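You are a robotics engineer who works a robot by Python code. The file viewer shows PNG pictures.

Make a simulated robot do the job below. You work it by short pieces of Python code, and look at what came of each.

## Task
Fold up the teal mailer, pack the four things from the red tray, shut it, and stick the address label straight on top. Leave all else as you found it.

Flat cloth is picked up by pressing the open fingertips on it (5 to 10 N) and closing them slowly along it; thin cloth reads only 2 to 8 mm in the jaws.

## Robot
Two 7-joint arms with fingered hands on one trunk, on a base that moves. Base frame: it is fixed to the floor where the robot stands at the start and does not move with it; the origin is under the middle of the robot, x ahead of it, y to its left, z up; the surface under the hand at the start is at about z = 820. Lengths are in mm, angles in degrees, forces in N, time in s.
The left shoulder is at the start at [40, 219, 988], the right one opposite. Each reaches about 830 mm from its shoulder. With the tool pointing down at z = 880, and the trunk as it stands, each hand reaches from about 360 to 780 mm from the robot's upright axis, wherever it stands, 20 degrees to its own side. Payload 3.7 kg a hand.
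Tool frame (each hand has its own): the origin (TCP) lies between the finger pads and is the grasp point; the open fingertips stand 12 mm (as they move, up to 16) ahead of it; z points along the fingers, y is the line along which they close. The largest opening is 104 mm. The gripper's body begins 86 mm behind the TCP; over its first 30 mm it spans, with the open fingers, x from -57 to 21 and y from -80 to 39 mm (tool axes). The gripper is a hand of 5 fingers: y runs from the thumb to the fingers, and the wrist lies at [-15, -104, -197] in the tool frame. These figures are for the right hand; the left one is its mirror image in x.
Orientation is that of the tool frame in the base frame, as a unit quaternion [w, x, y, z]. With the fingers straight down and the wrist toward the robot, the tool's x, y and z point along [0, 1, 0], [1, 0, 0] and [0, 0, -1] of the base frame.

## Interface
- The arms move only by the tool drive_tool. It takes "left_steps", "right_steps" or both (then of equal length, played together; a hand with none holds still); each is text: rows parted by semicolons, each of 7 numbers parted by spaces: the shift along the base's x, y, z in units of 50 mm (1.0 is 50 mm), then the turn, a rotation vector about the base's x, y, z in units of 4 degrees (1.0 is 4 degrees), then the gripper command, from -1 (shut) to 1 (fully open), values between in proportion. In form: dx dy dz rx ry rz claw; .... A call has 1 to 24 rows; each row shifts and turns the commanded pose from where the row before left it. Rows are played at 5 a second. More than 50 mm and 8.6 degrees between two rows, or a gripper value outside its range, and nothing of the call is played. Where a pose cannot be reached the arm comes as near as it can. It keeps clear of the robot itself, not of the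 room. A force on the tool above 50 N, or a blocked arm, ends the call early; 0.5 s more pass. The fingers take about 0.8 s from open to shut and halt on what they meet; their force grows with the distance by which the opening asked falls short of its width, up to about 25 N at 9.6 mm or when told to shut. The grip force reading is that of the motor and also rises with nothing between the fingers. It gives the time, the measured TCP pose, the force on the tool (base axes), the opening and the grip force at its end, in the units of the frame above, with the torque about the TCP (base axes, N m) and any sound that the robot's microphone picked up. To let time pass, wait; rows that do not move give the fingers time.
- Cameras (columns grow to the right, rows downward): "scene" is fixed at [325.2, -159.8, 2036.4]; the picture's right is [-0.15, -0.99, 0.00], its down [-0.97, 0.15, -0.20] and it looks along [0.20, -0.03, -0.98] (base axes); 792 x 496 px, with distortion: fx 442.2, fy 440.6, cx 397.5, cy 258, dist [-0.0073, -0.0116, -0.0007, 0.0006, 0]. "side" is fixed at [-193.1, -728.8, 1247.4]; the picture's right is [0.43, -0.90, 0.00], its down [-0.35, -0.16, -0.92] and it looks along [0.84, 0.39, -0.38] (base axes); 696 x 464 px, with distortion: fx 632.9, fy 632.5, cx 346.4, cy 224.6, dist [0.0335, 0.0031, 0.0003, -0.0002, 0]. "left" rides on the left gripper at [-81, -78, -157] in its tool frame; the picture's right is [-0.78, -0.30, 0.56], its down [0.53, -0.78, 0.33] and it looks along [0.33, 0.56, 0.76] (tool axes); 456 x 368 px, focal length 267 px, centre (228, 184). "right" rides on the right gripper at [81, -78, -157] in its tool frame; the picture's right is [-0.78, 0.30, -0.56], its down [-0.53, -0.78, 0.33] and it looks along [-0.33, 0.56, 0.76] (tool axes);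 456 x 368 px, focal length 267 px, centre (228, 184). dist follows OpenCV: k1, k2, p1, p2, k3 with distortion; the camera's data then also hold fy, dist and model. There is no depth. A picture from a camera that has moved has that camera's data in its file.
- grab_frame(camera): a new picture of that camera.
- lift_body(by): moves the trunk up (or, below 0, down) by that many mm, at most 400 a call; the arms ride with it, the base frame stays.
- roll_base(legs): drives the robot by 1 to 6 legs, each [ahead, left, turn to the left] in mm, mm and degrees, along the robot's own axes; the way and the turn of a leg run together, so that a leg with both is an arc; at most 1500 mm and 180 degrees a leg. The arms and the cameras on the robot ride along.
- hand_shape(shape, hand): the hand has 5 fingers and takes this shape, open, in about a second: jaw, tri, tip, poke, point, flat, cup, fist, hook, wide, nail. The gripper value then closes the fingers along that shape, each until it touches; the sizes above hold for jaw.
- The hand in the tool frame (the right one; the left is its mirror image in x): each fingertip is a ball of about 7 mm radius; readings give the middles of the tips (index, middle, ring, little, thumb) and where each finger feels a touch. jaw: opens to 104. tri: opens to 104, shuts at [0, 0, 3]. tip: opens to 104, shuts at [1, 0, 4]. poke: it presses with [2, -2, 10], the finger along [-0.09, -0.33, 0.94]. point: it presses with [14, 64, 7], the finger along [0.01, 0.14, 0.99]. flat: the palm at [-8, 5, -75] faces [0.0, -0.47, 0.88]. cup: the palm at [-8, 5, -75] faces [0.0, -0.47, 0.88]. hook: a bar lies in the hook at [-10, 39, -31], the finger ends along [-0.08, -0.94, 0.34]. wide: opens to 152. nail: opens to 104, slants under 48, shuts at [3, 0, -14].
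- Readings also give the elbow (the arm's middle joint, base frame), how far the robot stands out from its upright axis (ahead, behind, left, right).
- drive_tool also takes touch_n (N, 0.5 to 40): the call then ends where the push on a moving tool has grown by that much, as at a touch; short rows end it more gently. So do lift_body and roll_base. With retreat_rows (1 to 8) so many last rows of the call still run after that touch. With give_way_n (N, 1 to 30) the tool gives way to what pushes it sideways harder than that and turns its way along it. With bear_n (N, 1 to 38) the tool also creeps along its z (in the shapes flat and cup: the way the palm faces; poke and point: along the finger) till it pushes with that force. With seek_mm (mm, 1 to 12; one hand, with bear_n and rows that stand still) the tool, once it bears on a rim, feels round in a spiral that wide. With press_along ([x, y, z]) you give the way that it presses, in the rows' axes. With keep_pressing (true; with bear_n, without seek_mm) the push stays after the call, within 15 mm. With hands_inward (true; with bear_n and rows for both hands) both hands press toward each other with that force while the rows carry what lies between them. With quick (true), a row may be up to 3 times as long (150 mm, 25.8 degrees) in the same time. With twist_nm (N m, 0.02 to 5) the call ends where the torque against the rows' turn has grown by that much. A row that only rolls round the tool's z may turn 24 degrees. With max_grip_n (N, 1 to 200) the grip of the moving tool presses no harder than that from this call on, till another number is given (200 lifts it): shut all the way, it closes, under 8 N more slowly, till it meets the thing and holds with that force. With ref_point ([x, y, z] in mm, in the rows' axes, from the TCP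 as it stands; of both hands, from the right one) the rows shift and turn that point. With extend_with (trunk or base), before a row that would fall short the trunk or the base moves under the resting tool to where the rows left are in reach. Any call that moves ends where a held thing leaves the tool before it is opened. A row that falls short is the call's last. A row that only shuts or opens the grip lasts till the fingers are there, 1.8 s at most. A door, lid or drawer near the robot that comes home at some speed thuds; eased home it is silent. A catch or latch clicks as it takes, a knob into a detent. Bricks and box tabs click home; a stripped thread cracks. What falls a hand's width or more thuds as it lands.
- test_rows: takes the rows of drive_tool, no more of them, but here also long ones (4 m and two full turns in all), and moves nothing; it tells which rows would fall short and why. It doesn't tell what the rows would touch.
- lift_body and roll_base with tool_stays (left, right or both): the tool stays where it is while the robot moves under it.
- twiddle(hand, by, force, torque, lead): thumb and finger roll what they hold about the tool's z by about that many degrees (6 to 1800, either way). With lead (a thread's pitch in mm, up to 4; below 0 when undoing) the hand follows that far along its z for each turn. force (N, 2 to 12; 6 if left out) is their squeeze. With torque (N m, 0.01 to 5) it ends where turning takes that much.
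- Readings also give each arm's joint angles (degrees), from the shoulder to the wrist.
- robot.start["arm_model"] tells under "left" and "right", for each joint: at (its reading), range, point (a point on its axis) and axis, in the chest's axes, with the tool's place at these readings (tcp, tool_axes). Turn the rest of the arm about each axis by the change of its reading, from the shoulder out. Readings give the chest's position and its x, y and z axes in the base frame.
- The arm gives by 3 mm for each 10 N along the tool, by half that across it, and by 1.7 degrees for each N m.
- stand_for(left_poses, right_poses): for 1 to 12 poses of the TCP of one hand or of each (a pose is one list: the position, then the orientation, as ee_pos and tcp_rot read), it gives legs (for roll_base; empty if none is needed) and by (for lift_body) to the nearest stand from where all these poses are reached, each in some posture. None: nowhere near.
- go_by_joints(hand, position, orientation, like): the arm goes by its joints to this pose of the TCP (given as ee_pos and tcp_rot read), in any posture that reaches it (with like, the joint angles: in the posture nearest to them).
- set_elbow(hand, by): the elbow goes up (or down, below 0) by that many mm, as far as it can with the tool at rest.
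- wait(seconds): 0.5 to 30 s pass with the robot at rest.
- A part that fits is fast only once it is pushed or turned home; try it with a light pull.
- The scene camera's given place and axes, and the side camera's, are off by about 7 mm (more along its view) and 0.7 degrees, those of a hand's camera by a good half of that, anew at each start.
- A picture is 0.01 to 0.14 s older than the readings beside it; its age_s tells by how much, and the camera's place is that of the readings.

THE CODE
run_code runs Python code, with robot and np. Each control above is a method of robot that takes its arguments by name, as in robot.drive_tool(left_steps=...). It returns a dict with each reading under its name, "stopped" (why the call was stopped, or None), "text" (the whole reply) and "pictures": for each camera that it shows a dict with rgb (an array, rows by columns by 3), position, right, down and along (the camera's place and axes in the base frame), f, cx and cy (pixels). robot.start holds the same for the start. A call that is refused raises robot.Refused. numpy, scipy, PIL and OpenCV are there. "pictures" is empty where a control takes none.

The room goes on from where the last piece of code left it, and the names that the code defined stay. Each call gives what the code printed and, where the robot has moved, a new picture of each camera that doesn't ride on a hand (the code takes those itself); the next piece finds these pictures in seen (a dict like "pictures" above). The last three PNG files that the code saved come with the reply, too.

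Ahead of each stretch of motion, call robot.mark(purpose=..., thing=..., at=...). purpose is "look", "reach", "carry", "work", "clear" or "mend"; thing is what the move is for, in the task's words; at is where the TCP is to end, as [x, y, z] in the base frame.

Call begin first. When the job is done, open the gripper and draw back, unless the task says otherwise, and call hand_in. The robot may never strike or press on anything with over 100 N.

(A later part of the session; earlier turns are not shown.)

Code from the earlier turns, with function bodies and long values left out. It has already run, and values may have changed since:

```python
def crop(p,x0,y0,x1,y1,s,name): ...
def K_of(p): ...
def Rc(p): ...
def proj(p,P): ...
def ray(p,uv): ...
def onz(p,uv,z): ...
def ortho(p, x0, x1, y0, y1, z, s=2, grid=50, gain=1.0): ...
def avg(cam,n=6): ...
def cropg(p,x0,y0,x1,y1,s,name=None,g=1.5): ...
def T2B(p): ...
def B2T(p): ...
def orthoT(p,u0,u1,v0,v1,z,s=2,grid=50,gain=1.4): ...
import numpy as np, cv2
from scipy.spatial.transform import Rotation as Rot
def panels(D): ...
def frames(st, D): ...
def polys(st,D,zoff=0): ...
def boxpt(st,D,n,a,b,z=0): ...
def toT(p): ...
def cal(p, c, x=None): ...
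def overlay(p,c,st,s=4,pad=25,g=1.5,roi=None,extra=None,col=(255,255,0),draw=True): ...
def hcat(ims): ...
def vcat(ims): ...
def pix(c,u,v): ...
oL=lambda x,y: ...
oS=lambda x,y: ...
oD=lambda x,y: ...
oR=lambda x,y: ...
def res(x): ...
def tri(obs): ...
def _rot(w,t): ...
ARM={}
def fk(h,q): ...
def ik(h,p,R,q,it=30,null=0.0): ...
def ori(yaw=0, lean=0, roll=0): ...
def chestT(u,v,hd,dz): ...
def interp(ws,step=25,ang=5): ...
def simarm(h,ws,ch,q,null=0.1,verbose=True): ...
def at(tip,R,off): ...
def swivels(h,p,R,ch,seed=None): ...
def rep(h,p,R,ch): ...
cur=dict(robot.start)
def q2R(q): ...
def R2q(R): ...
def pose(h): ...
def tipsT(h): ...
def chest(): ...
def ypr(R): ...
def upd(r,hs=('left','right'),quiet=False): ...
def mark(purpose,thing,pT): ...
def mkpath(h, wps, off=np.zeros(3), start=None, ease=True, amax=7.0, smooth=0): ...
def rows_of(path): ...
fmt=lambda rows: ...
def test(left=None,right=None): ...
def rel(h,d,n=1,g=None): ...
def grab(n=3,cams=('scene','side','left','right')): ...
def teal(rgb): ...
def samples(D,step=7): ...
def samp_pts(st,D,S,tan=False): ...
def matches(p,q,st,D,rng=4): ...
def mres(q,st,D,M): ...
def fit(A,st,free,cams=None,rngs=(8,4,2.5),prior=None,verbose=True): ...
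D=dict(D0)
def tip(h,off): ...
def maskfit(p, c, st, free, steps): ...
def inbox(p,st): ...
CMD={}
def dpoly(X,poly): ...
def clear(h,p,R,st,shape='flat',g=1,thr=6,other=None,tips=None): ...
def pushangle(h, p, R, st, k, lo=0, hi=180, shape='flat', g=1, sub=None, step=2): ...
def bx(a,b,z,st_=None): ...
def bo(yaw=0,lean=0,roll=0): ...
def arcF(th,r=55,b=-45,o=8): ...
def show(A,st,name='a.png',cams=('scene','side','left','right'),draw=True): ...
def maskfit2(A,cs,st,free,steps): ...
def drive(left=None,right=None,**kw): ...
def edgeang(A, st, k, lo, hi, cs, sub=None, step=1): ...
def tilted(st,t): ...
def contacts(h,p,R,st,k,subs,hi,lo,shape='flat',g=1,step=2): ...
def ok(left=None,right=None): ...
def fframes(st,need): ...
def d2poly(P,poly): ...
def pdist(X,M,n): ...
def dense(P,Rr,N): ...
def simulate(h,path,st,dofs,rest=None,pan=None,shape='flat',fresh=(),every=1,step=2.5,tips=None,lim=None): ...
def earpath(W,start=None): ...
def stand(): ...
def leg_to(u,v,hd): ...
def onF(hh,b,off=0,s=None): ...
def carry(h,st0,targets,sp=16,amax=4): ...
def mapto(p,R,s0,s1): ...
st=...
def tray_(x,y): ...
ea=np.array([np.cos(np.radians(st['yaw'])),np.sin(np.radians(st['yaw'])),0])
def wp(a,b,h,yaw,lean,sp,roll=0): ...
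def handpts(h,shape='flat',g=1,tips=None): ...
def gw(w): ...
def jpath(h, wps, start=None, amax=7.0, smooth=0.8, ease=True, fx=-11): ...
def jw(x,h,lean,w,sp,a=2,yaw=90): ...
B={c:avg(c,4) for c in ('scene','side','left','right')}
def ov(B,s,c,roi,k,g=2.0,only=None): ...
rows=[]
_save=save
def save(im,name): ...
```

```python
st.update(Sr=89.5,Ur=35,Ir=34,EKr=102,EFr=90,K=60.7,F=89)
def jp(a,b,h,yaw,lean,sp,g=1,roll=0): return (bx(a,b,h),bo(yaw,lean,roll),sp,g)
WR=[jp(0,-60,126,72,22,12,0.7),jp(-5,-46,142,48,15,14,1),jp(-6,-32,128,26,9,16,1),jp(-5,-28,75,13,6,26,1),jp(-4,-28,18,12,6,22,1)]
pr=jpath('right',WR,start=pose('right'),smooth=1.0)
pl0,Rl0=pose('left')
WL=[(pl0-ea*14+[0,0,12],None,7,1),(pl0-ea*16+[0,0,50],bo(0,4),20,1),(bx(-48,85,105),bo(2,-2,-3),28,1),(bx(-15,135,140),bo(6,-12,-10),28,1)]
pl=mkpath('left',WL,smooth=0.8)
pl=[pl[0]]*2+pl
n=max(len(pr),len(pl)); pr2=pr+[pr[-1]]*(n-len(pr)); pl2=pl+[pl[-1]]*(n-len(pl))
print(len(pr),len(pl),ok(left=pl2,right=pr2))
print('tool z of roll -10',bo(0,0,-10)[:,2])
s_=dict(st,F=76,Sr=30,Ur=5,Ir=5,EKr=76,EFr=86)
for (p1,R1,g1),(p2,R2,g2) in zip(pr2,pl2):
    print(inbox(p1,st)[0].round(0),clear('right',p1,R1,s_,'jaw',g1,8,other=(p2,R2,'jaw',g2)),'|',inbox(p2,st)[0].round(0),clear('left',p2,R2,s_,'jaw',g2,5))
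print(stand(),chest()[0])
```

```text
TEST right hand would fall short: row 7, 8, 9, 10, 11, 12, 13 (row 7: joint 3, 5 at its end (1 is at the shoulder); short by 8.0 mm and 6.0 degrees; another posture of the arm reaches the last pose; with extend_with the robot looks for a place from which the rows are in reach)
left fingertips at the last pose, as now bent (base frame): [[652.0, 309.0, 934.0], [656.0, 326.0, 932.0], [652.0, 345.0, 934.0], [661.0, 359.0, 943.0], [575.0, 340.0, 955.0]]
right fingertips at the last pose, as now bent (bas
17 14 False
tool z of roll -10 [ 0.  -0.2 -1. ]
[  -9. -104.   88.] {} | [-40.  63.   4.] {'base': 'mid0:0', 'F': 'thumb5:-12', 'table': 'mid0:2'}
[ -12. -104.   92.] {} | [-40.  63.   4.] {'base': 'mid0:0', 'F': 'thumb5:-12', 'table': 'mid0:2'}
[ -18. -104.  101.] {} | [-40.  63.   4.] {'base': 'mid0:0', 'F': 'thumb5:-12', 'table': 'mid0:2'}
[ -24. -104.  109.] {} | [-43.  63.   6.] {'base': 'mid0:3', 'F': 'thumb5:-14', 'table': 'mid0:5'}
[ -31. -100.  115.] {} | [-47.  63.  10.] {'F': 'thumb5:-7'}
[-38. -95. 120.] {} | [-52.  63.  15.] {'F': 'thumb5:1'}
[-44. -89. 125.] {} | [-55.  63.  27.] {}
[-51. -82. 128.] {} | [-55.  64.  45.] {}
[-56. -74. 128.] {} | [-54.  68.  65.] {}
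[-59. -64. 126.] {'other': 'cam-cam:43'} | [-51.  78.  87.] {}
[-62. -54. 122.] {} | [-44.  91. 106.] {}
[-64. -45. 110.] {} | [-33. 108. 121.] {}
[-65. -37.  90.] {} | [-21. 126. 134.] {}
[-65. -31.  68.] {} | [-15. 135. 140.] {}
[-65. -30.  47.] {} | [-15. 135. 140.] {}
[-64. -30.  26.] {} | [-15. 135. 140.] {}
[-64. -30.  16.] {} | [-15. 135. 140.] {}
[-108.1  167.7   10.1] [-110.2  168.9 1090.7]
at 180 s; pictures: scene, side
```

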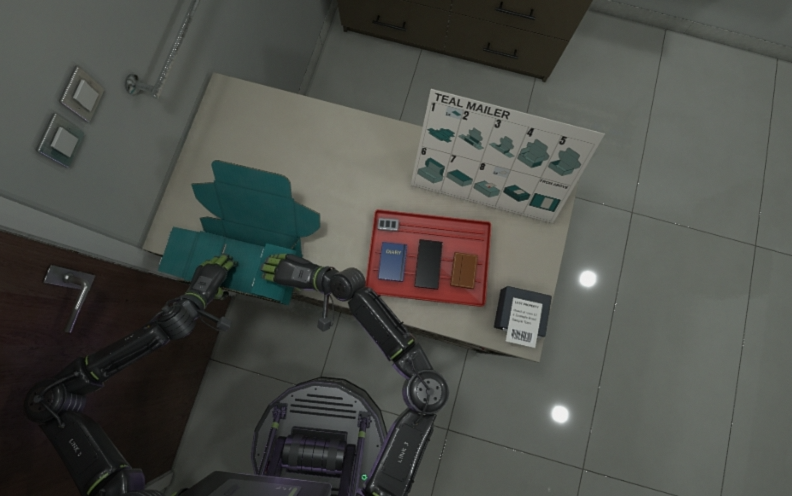

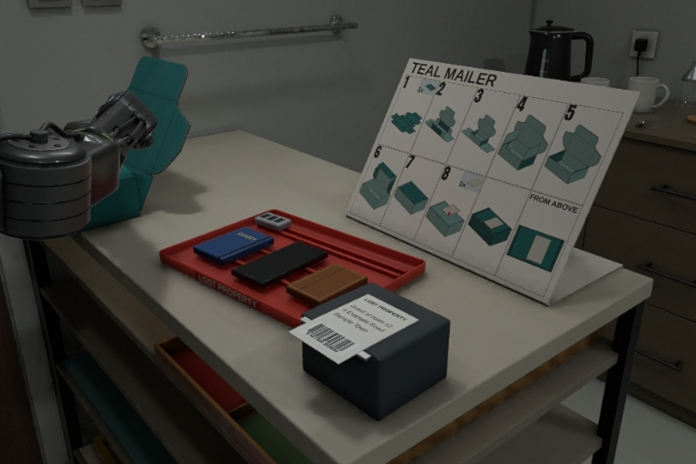

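```python
print(ARM['right']['lo'],ARM['right']['hi'],cur['right_joint angles'])
ch=chest(); print(ch[1])
def chat(u,v,hd,z=1090): return (np.array([u,v,z]),Rot.from_euler('z',hd,degrees=True).as_matrix())
def sw(h,p,R,ch,step=4):
    s=swivels(h,p,R,ch); s=sorted(s,key=lambda t:t[1][2])
    for t in s[::step]+s[-1:]: print('    q',t[0].round(0),'elb',t[1].round(0),'m %.0f'%t[2])
for i in (4,7,10,16):
    p_,R_,g_=pr[i]; print(i,ypr(R_).round(0)); sw('right',p_,R_,ch,6)
```

```text
[ -66.  -23. -147.    2. -164. -115. -172.] [170. 147. 147. 144. 164. 115. 172.] [79.7, 23.9, -82.3, 70.3, 130.8, -42.8, -58.9]
[[ 1.  -0.2 -0. ]
 [ 0.2  1.  -0. ]
 [ 0.   0.   1. ]]
4 [69. 21.  0.]
    q [ 44. -13. -10.  93.  34. -90. -29.] elb [177.  72. 882.] m 10
    q [ 48.   2. -26.  93.  48. -79. -16.] elb [213.  -1. 895.] m 25
    q [ 67.  23. -59.  93.  68. -54.   1.] elb [260. -96. 984.] m 46
    q [ 89.  28. -90.  93.  81. -32.  10.] elb [ 273. -120. 1088.] m 51
    q [ 110.   23. -120.   93.  102.  -11.    8.] elb [ 264.  -98. 1186.] m 27
    q [ 116.   19. -129.   93.  136.   -4.  -20.] elb [ 256.  -79. 1216.] m 18
    q [ 118.   18. -131.   93.  160.   -3.  -42.] elb [ 253.  -75. 1222.] m 4
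7 [50. 15.  0.]
    q [ 42. -19. -18. 100.  11. -94.  -9.] elb [158. 105. 884.] m 4
    q [ 54.   3. -40. 100.  32. -84.  16.] elb [230.   3. 919.] m 26
    q [ 78.  19. -71. 100.  49. -64.  40.] elb [ 277.  -72. 1035.] m 42
    q [ 102.   21. -101.  100.   58.  -44.   58.] elb [ 275.  -80. 1153.] m 44
    q [ 123.   11. -128.  100.   57.  -23.   82.] elb [ 238.  -38. 1255.] m 19
    q [ 133.    1. -142.  100.   35.  -12.  117.] elb [ 203.    8. 1298.] m 5
    q [ 136.   -3. -147.  100.   15.  -10.  141.] elb [ 189.   26. 1308.] m 0
10 [31. 10.  0.]
    q [ 45. -22. -29.  94.  -6. -98.  14.] elb [158. 125. 899.] m 1
    q [ 64.  -1. -54.  94.  23. -93.  43.] elb [246.  34. 962.] m 22
    q [ 85.   8. -79.  94.  44. -79.  65.] elb [ 281.   -9. 1069.] m 31
    q [ 109.    7. -107.   94.   60.  -59.   81.] elb [ 266.   -5. 1190.] m 30
    q [ 131.   -6. -133.   94.   73.  -34.   96.] elb [ 201.   49. 1286.] m 14
    q [ 139.  -15. -144.   94.   79.  -20.  104.] elb [ 155.   91. 1311.] m 3
16 [14.  6.  0.]
    q [ 41. -21. -42.  81. -15. -92.  40.] elb [144. 118. 880.] m 2
    q [ 62.  -6. -69.  81.  17. -91.  67.] elb [233.  62. 951.] m 17
    q [ 84.  -3. -95.  81.  41. -80.  88.] elb [ 268.   53. 1054.] m 20
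    q [ 105.  -11. -121.   81.   63.  -61.  103.] elb [ 249.   86. 1161.] m 12
    q [ 117.  -20. -138.   81.   77.  -45.  110.] elb [ 207.  128. 1213.] m 3
at 180 s; pictures: none, as the robot has not moved
```

```python
def tt(**kw):
    P={h:p for h,p in kw.items()}; n=max(len(p) for p in P.values()); k2={}
    for h,p in P.items():
        p=p+[p[-1]]*(n-len(p)); k=int(np.ceil((n-1)/23)); idx=list(range(0,n,k)); idx+=[n-1] if idx[-1]!=n-1 else []
        k2[h+'_steps']=fmt(rows_of([p[i] for i in idx]))
    return robot.test_rows(**k2)['text'].split('\n')[0][:230]
for l1,l2,l3,ro in[(28,26,20,0),(14,4,0,0),(22,15,9,12),(22,15,9,-12),(30,30,22,-10),(10,-5,-5,10)]:
    WR=[jp(0,-60,126,72,l1,12,0.7,ro*.5),jp(-5,-46,142,48,l2,14,1,ro),jp(-6,-32,128,30,l3,16,1,ro),jp(-5,-28,75,20,8,26,1,ro*.4),jp(-4,-28,18,18,6,22,1)]
    pr=jpath('right',WR,start=pose('right'),smooth=1.0); print(l1,l2,l3,ro,tt(right=pr))
```

```text
28 26 20 0 right hand would fall short: row 7, 8, 9, 10, 11, 12 (row 7: joint 3, 5 at its end (1 is at the shoulder); short by 10.0 mm and 7.0 degrees; another posture of the arm reaches the last pose; with extend_with the robot looks for a 
14 4 0 0 every row is in reach
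22 15 9 12 every row is in reach
22 15 9 -12 right hand would fall short: row 6, 7, 8, 9, 10, 11, 13 (row 6: joint 3, 5 at its end (1 is at the shoulder); short by 5.0 mm and 4.0 degrees; another posture of the arm reaches the last pose; with extend_with the robot looks for 
30 30 22 -10 right hand would fall short: row 7, 8, 9, 10, 11, 13 (row 7: joint 3, 5 at its end (1 is at the shoulder); short by 9.0 mm and 7.0 degrees; another posture of the arm reaches the last pose; with extend_with the robot looks for a p
10 -5 -5 10 every row is in reach
at 180 s; pictures: scene, side
```

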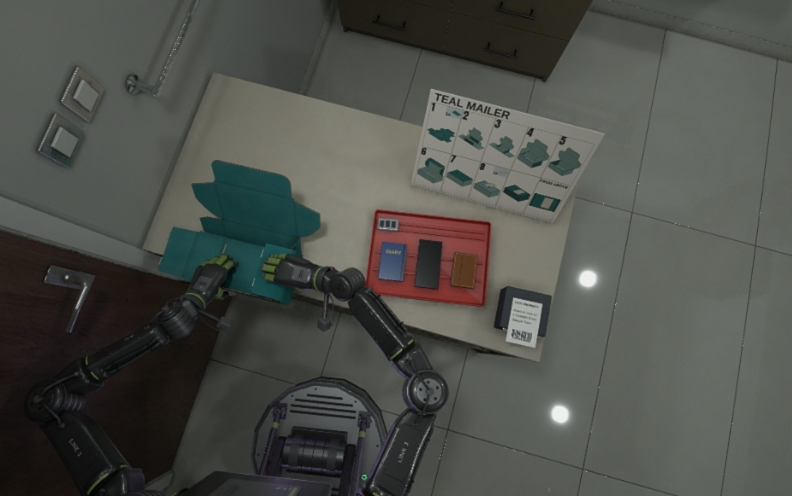

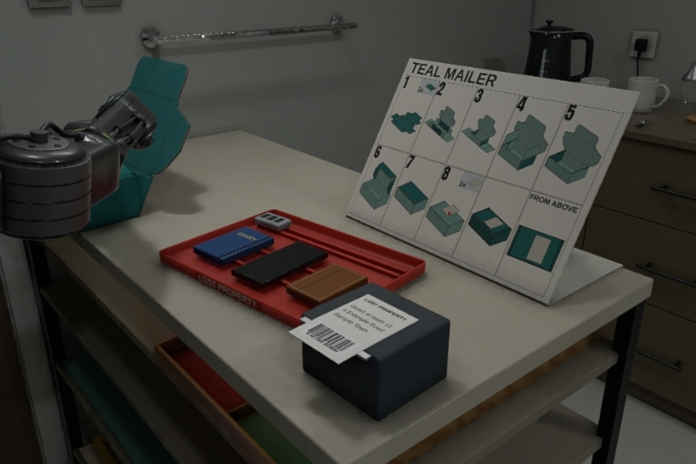

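```python
WR=[jp(0,-60,126,72,16,12,0.7,3),jp(-5,-46,138,48,7,14,1,6),jp(-6,-32,122,30,3,16,1,6),jp(-6,-28,75,20,5,26,1,2),jp(-6,-28,17,16,6,22,1)]
pr=jpath('right',WR,start=pose('right'),smooth=1.0)
WL=[(pl0-ea*14+[0,0,12],None,7,1),(pl0-ea*16+[0,0,50],bo(0,4),20,1),(bx(-50,85,102),bo(2,0,-3),28,1),(bx(-22,122,112),bo(5,-7,-9),26,1),(bx(8,138,102),bo(6,-12,-13),22,1)]
pl=mkpath('left',WL,smooth=0.8); pl=[pl[0]]*2+pl
n=max(len(pr),len(pl)); pr2=pr+[pr[-1]]*(n-len(pr)); pl2=pl+[pl[-1]]*(n-len(pl))
good=ok(left=pl2,right=pr2); print(n,good)
for (p1,R1,g1),(p2,R2,g2) in list(zip(pr2,pl2))[6:]:
    c1=clear('right',p1,R1,s_,'jaw',g1,8,other=(p2,R2,'jaw',g2)); c2=clear('left',p2,R2,s_,'jaw',g2,5)
    print(inbox(p1,st)[0].round(0),c1,'|',inbox(p2,st)[0].round(0),c2)
```

```text
16 True
[-44. -91. 130.] {} | [-55.  63.  32.] {}
[-51. -84. 133.] {} | [-55.  65.  53.] {}
[-56. -74. 132.] {} | [-53.  73.  76.] {}
[-60. -63. 128.] {'other': 'cam-cam:42'} | [-47.  87.  97.] {}
[-63. -53. 117.] {} | [-35. 105. 107.] {}
[-64. -44.  95.] {} | [-19. 121. 109.] {}
[-65. -38.  70.] {} | [ -1. 133. 105.] {}
[-66. -36.  48.] {} | [  8. 138. 102.] {}
[-66. -35.  26.] {} | [  8. 138. 102.] {}
[-66. -34.  15.] {} | [  8. 138. 102.] {}
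at 180 s; pictures: scene, side
```

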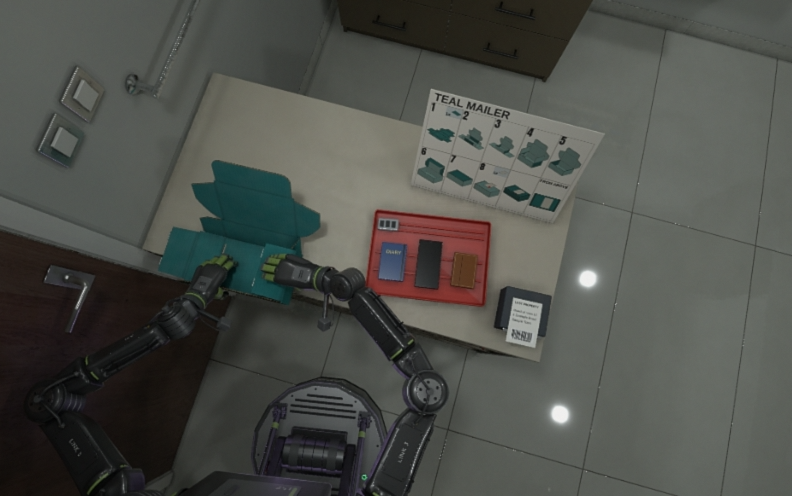

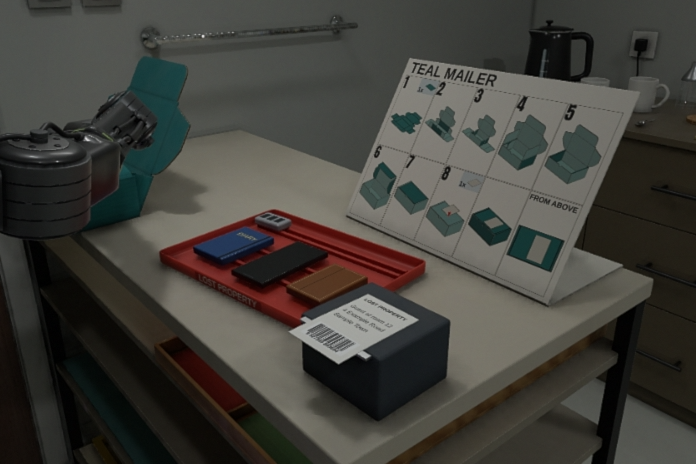

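```python
WR=[jp(0,-60,126,72,16,12,0.7,3),jp(-5,-46,138,48,7,14,1,6),jp(-6,-32,124,30,3,16,1,6),jp(-6,-29,100,22,4,20,1,3)]
pr=jpath('right',WR,start=pose('right'),smooth=1.0)
WL=[(pl0-ea*14+[0,0,12],None,7,1),(pl0-ea*16+[0,0,58],bo(0,4),22,1),(bx(-50,85,116),bo(2,0,-3),30,1),(bx(-22,122,126),bo(5,-7,-9),28,1),(bx(8,138,117),bo(6,-12,-13),24,1)]
pl=mkpath('left',WL,smooth=0.8); pl=[pl[0]]*2+pl
n=max(len(pr),len(pl)); pr2=pr+[pr[-1]]*(n-len(pr)); pl2=pl+[pl[-1]]*(n-len(pl))
if ok(left=pl2,right=pr2):
    mark('mend','teal mailer: change hands to hold both end walls upright',pr2[-1][0])
    r=drive(left=pl2,right=pr2); CMD['left']=None; CMD['right']=None
    print(inbox(pose('left')[0],st),inbox(tipsT('right'),st).round(0).tolist())
    A=grab()
    st2=fit(A,dict(st,F=78,Sr=35,Ur=5,Ir=5,EKr=76,EFr=86),['u','v','yaw','K','F','Sr'],rngs=(10,5,2.5))
    show(A,st2,'a.png')
```

```text
t=184.1  {"left joints allow a turn about the tool's z of": [50.0, -90.0], "right joints allow a turn about the tool's z of": [50.0, -120.0]}
  l p [443.6 557.6 924.1] ypr [  6.9 -15.1 -13.1] F [-0.  -0.4  0. ] w 103.0 g 0.0 elb [  93.  635. 1090.] q [90, 44, -80, 64, 89, -74, 22]
  r p [381.7 376.3 923.3] ypr [23.8  3.5  2.8] F [ 0.3 -0.3 -0.2] w 96.4 g 0.1 elb [ 238.   42. 1237.] q [119, -3, -121, 88, 78, -49, 89]
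[[  2.7 138.  102.1]] [[-16.0, -15.0, 101.0], [-5.0, -29.0, 100.0], [2.0, -44.0, 103.0], [4.0, -62.0, 122.0], [-119.0, -64.0, 97.0]]
u=434.8(1.6) v=403.3(1.4) yaw=-1.9(0.5) K=60.8(0.7) F=90.9(2.0) Sr=35.0(10.0) {'scene': (38, 0.92), 'side': (3, 0.82), 'left': (3, 1.1), 'right': (5, 1.91)}
at 185 s; pictures: scene, side, a.png
```

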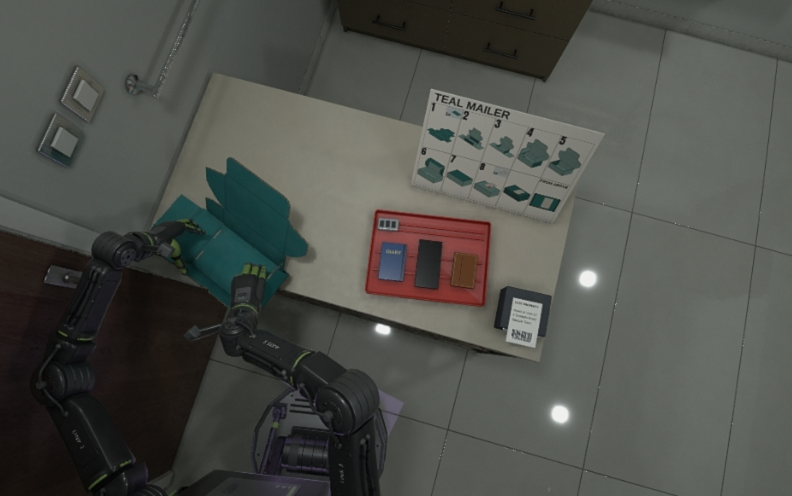

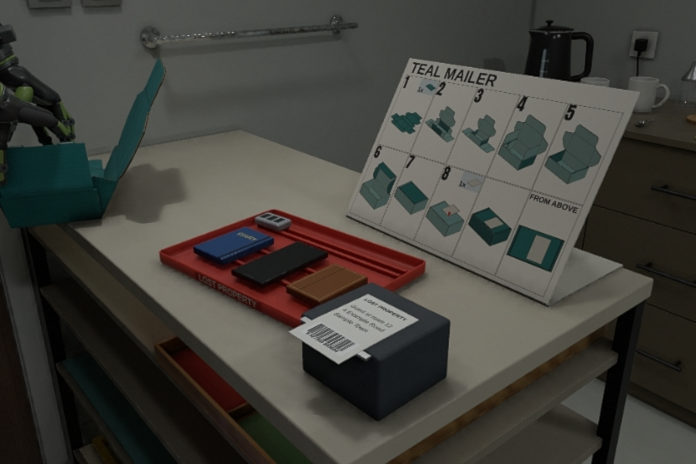

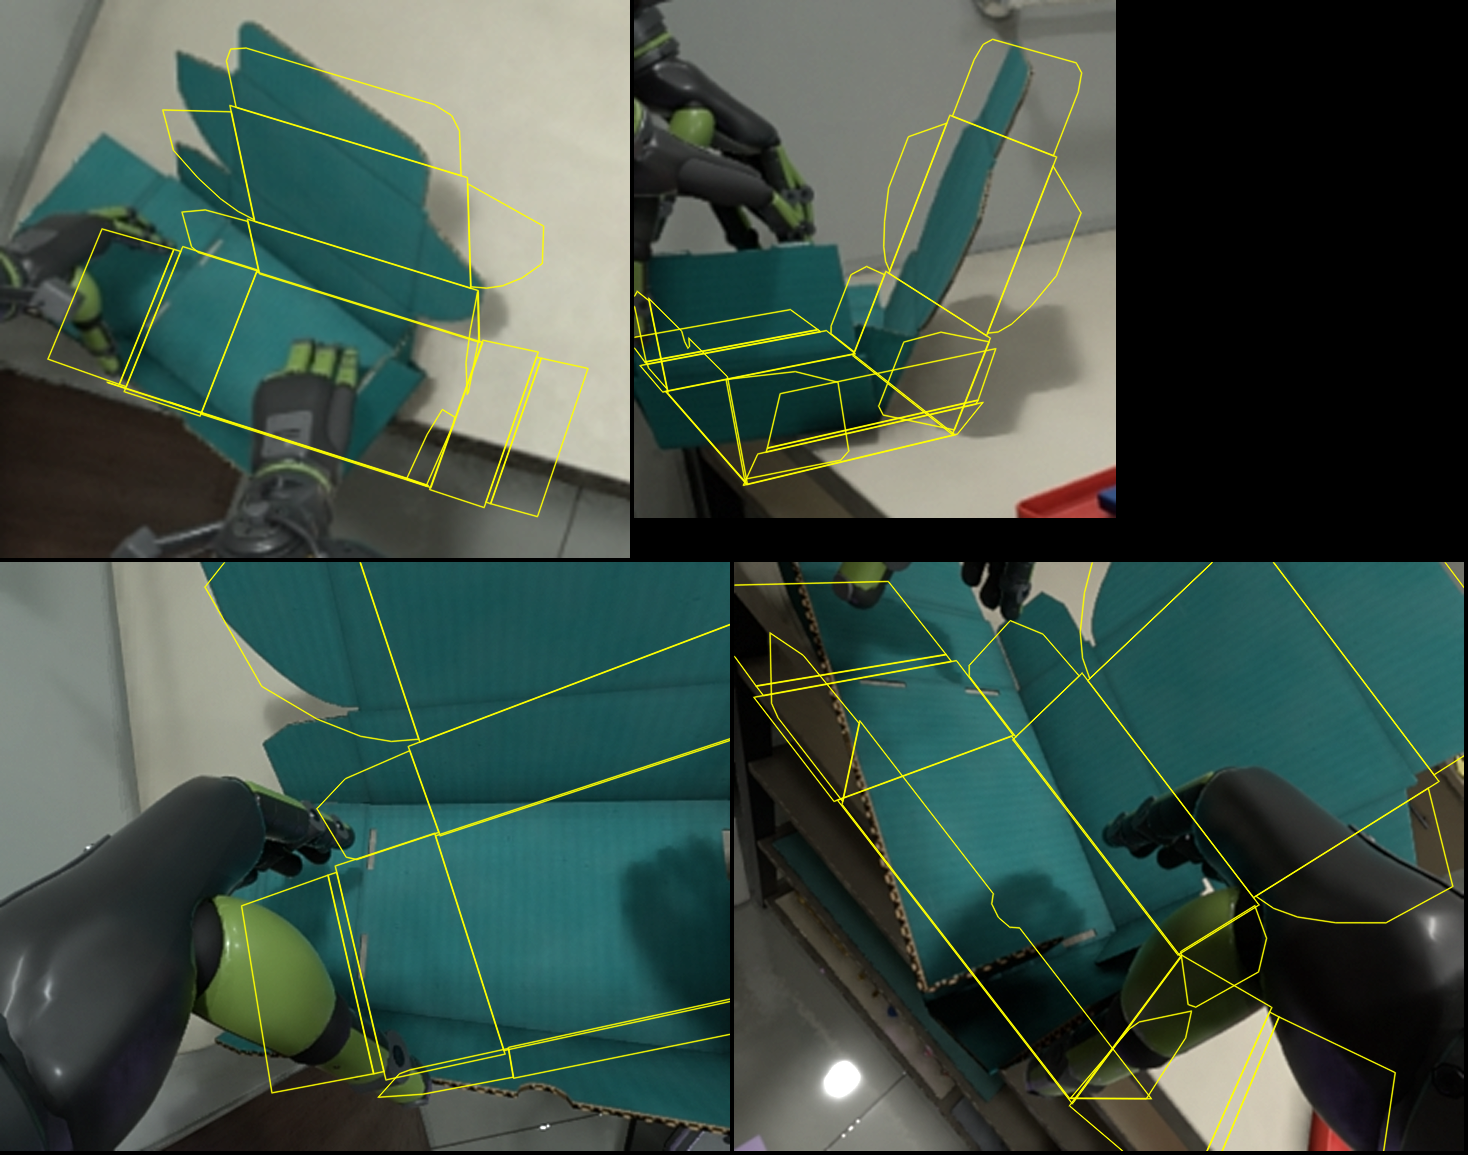

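```python
B={c:avg(c,3) for c in ('scene','side','left','right')}
s0=dict(st,u=445,v=470,yaw=-19,F=76,K=61,Sr=75,Ur=15,Ir=15,EKr=80,EFr=86)
s1=maskfit2(B,['scene','left'],s0,['u','v','yaw'],(10,5,2)) if False else s0
s1=fit(B,s1,['u','v','yaw'],cams=['scene'],rngs=(14,10,6,3),prior={'u':40,'v':40})
s1=fit(B,s1,['u','v','yaw','K','F'],rngs=(8,4,2.5))
save(vcat([hcat([ov(B,s1,'scene',(130,140,340,350),4,1.6),ov(B,s1,'side',(0,50,200,260),4,2)]),hcat([ov(B,s1,'left',(0,0,456,368),1.8,1.6),ov(B,s1,'right',(0,0,456,368),1.8,2)])]),'a.png')
print(inbox(tipsT('right'),s1).round(0).tolist(),cur.get('right_touch'))
```

```text
u=442.0(0.4) v=476.4(0.5) yaw=-21.5(0.2) {'scene': (150, 0.26)}
u=444.1(0.3) v=473.8(0.5) yaw=-21.4(0.1) K=61.7(0.1) F=75.8(0.4) {'scene': (153, 0.49), 'side': (127, 0.69), 'left': (31, 0.35), 'right': (62, 1.06)}
[[11.0, -71.0, 101.0], [27.0, -79.0, 100.0], [39.0, -90.0, 103.0], [48.0, -106.0, 122.0], [-64.0, -156.0, 97.0]] None
at 187 s; pictures: a.png
```

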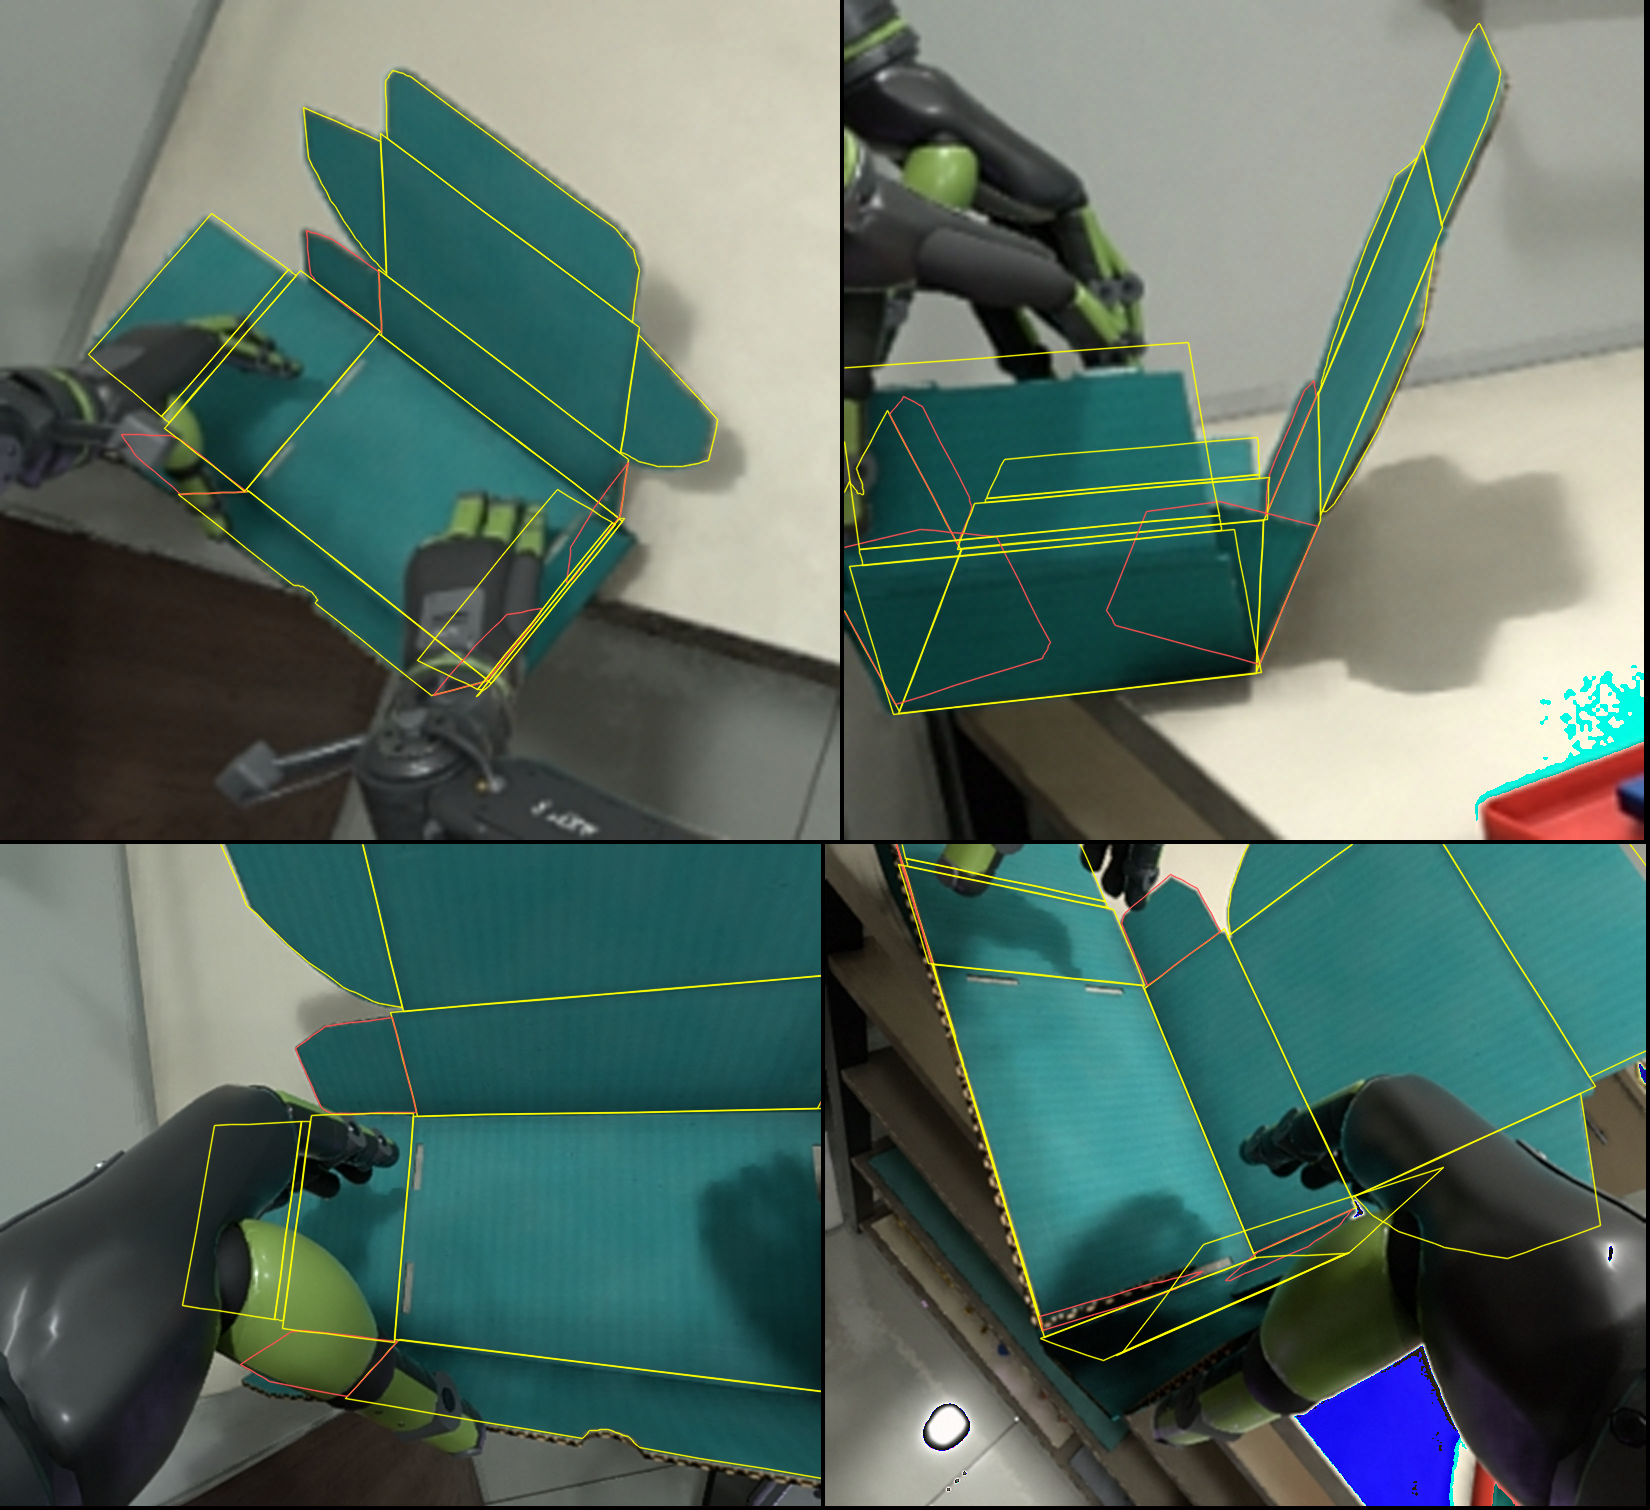

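```python
st.update({k:s1[k] for k in('u','v','yaw','K','F')})
best=None
for S_ in (45,50,55,60,65):
    s=fit(B,dict(st,Sr=S_,Ur=14,Ir=14,EKr=76,EFr=86),['Sr','Ur','Ir'],cams=['scene','side'],rngs=(5,3),prior={'Ur':8,'Ir':8})
st.update(Sr=55,Ur=14,Ir=14,EKr=76,EFr=86)
o=['Sr','Ur','Ir','EKr','EFr']
save(hcat([ov(B,st,'scene',(230,240,320,330),6,1.6,o),ov(B,st,'side',(0,120,140,240),5,1.8,o),ov(B,st,'right',(90,170,330,368),2.6,2,o)]),'a.png')
print(inbox(pose('left')[0],st),inbox(tipsT('left'),st).round(0).tolist())
WL=[(bx(-70,52,108),bo(14,2,-4),22,0.5),(bx(-85,42,85),bo(8,9,0),18,0.3),(bx(-82,40,42),bo(6,12,0),18,0.1)]
pl=mkpath('left',WL,smooth=1.0)
p0,R0_=pose('right')
pr=mkpath('right',[(p0+[0,5,45],None,16),(p0+[5,-25,75],ori(28,3,4),16)],smooth=1.0)
n=max(len(pr),len(pl)); pr2=pr+[pr[-1]]*(n-len(pr)); pl2=pl+[pl[-1]]*(n-len(pl))
print(n,ok(left=pl2,right=pr2))
for (p1,R1,g1),(p2,R2,g2) in zip(pr2,pl2):
    print(inbox(p1,st)[0].round(0),clear('right',p1,R1,st,'jaw',g1,8,other=(p2,R2,'jaw',g2)),'|',inbox(p2,st)[0].round(0),clear('left',p2,R2,st,'jaw',g2,10),(p2+R2@[15,-104,-197]).round(0))
sw('left',pl[-1][0],pl[-1][1],chest(),5)
```

```text
Sr=46.0(10.3) Ur=14.0(8.0) Ir=14.0(8.0) {'scene': (155, 0.5), 'side': (124, 0.7)}
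Sr=62.0(0.5) Ur=14.4(5.6) Ir=16.7(6.1) {'scene': (180, 0.44), 'side': (137, 0.7)}
Sr=62.2(0.6) Ur=8.7(8.7) Ir=2.8(8.7) {'scene': (193, 0.39), 'side': (127, 0.7)}
Sr=62.1(0.5) Ur=15.0(5.8) Ir=17.4(6.5) {'scene': (180, 0.44), 'side': (137, 0.66)}
Sr=62.1(0.5) Ur=14.3(5.9) Ir=18.1(6.7) {'scene': (180, 0.44), 'side': (137, 0.67)}
[[-31.1  77.7 102.1]] [[19.0, 98.0, 87.0], [13.0, 112.0, 81.0], [6.0, 129.0, 81.0], [-3.0, 145.0, 96.0], [-82.0, 50.0, 115.0]]
10 True
[ -23. -114.  101.] {'Ir': 'thumb0:-0'} | [-31.  78. 102.] {} [ 386.  610. 1133.]
[ -23. -113.  109.] {'Ir': 'thumb0:1'} | [-36.  74. 103.] {} [ 373.  607. 1133.]
[ -23. -111.  123.] {'Ir': 'thumb0:4'} | [-47.  67. 104.] {} [ 348.  600. 1131.]
[ -23. -111.  137.] {'Ir': 'thumb0:7'} | [-57.  60. 106.] {} [ 322.  595. 1127.]
[ -21. -114.  150.] {'Ir': 'thumb0:5'} | [-67.  54. 104.] {} [ 298.  591. 1120.]
[ -17. -122.  161.] {} | [-76.  48.  97.] {} [ 275.  590. 1105.]
[ -11. -131.  171.] {} | [-82.  43.  83.] {} [ 257.  590. 1083.]
[  -9. -135.  176.] {} | [-84.  41.  67.] {} [ 252.  591. 1065.]
[  -9. -135.  176.] {} | [-83.  40.  50.] {} [ 250.  593. 1045.]
[  -9. -135.  176.] {} | [-82.  40.  42.] {} [ 249.  593. 1035.]
    q [ 32.  10.  17. 103.  31. -97. -30.] elb [ 63. 483. 836.] m 18
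    q [ 29.  22.   7. 103.  42. -89. -19.] elb [ 32. 542. 844.] m 26
    q [  41.   -9.   35.  103.   12. -105.  -51.] elb [116. 397. 862.] m 10
    q [  49.  -17.   46.  103.   -1. -106.  -63.] elb [144. 357. 897.] m 6
    q [ 34.  51. -22. 103.  60. -64.   1.] elb [-19. 655. 930.] m 41
    q [ 56.  65. -56. 103.  68. -47.  11.] elb [ -27.  693. 1014.] m 41
    q [ 79.  68. -86. 103.  72. -37.  17.] elb [ -23.  701. 1064.] m 41
    q [ 103.   66. -116.  103.   74.  -27.   22.] elb [ -15.  699. 1111.] m 31
    q [ 123.   58. -145.  103.   74.  -15.   32.] elb [   3.  682. 1171.] m 2
    q [ 123.   58. -145.  103.   74.  -15.   32.] elb [   3.  682. 1171.] m 2
at 189 s; pictures: scene, side, a.png
```

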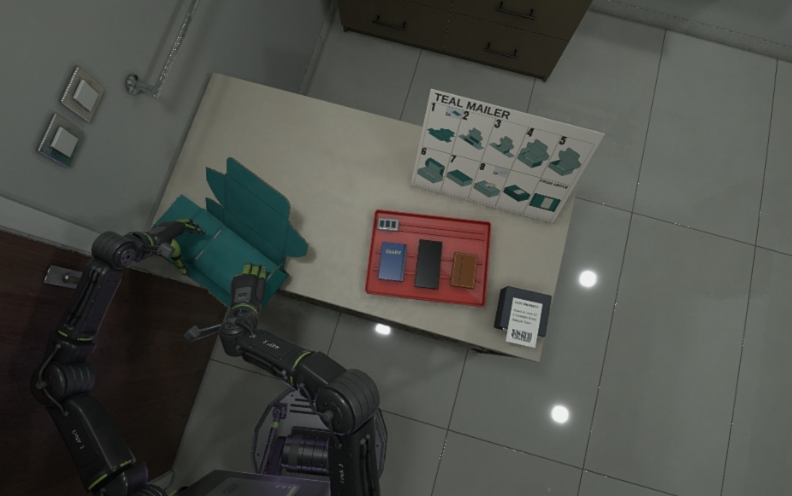

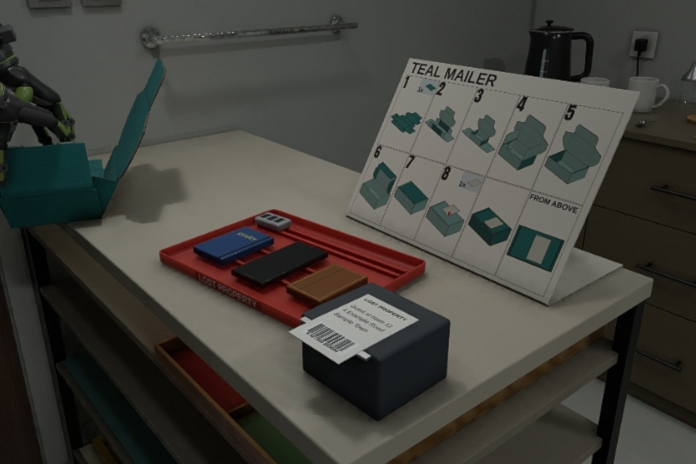

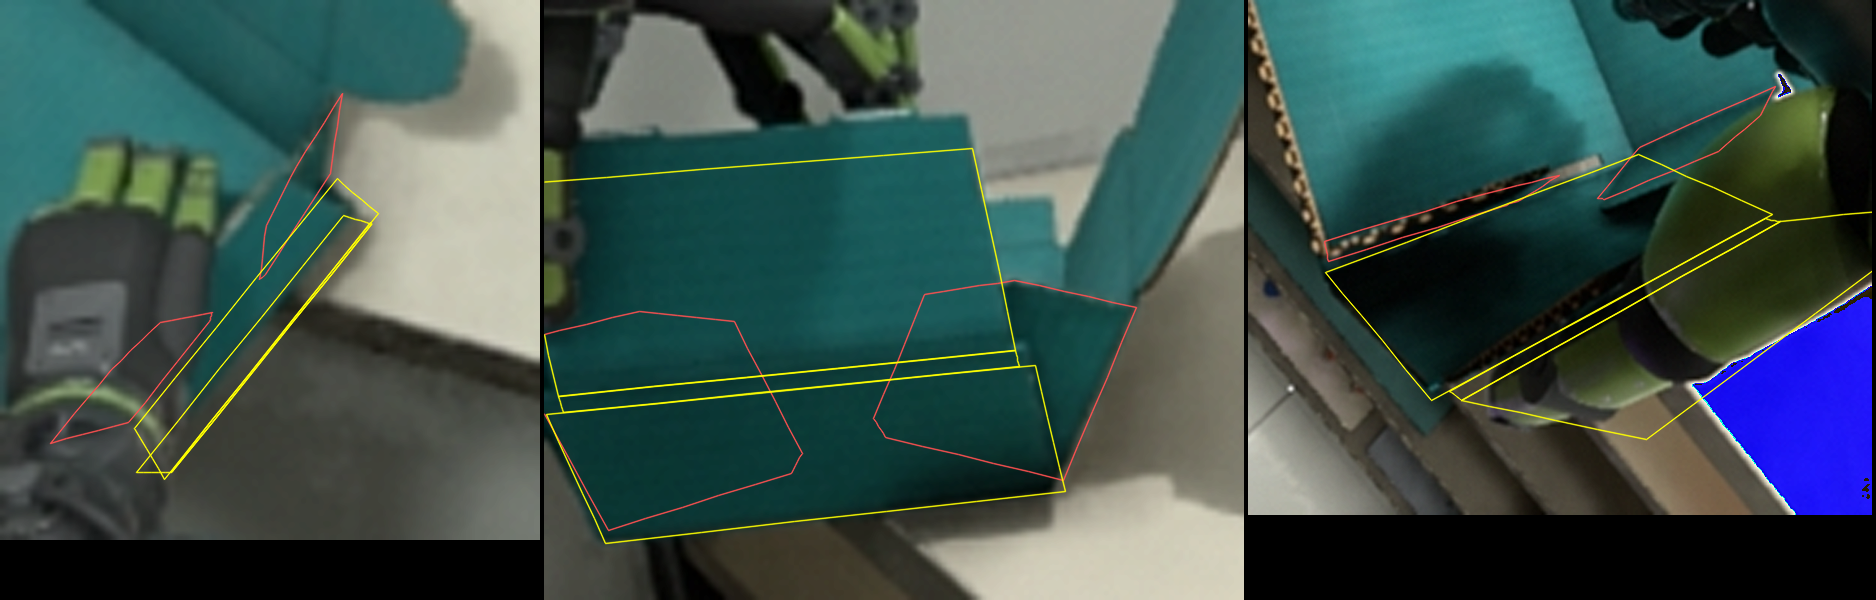

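```python
st.update(Sr=62,Ur=15,Ir=17)
WL=[(bx(-70,46,108),bo(16,0,-2),22,0.5),(bx(-85,33,85),bo(11,5,6),18,0.3),(bx(-82,30,44),bo(9,7,7),18,0.1),(bx(-81.5,30,40),None,4,-0.3)]
pl=mkpath('left',WL,smooth=1.0); pl+=[(pl[-1][0],pl[-1][1],-1)]
ebv=bx(0,1,0)-bx(0,0,0)
pr=mkpath('right',[(p0-ebv*45+[0,0,25],ori(28,3,4),16),(p0-ebv*95+[35,0,62],ori(34,4,6),20)],smooth=1.0)
n=max(len(pr),len(pl)); pr2=pr+[pr[-1]]*(n-len(pr)); pl2=pl+[pl[-1]]*(n-len(pl))
print([clear('left',p2,R2,st,'jaw',g2,4,other=(p1,R1,'jaw',g1)) for (p1,R1,g1),(p2,R2,g2) in zip(pr2,pl2)])
print(max(t[1][1] for t in swivels('left',pl[-1][0],pl[-1][1],chest())))
if ok(left=pl2,right=pr2):
    mark('mend','teal mailer: take it by the front wall to slide it away from the room wall',pl2[-1][0])
    r=drive(left=pl2,right=pr2,hold=1)
    print(r.get('left_touch'),inbox(tipsT('left'),st).round(0).tolist())
    A=grab()
    st2=fit(A,dict(st,Sr=42,Ur=14,Ir=14),['u','v','yaw','K','F','Sr'],rngs=(8,4,2.5))
    show(A,st2,'a.png')
```

```text
[{}, {}, {}, {}, {}, {}, {}, {}, {}, {}, {}, {'F': 'ring0:-3'}]
694.5941729880315
t=195.2  {'left_mean force': [-0.13, 0.2, 0.19], 'left_touch': [[-3.1, 0.2, 5.9], [12.2, 1.1, 3.7], [27.2, 1.8, 0.6], [43.1, 0.9, -11.7], [0.0, -2.6, 2.6]], 'right_mean force': [0.16, -0.34, 0.34], "left joints allow a turn about the tool's z of": [180.0, -150.0], "right joints allow a turn about the tool's z of": [140.0, -140.0]}
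  l p [379.2 531.4 861.7] ypr [-12.7   7.    7.2] F [-0.1  0.2  0.1] w 0.0 g 24.2 elb [  -7.  692. 1062.] q [78, 64, -84, 107, 58, -49, 28]
  r p [381.8 286.2 985.9] ypr [33.6  3.8  6. ] F [-1.  -0.3 -1.1] w 96.4 g 0.1 elb [ 241.  -88. 1244.] q [122, 20, -114, 102, 81, -47, 69]
[[-3.1, 0.2, 5.9], [12.2, 1.1, 3.7], [27.2, 1.8, 0.6], [43.1, 0.9, -11.7], [0.0, -2.6, 2.6]] [[-76.0, 28.0, 36.0], [-77.0, 42.0, 38.0], [-79.0, 58.0, 44.0], [-83.0, 71.0, 58.0], [-89.0, 30.0, 36.0]]
u=448.6(0.4) v=479.9(0.4) yaw=-15.3(0.1) K=61.1(0.1) F=76.2(0.5) Sr=47.9(0.3) {'scene': (138, 1.09), 'side': (123, 0.54), 'left': (14, 1.47), 'right': (93, 0.56)}
at 196 s; pictures: scene, side, a.png
```

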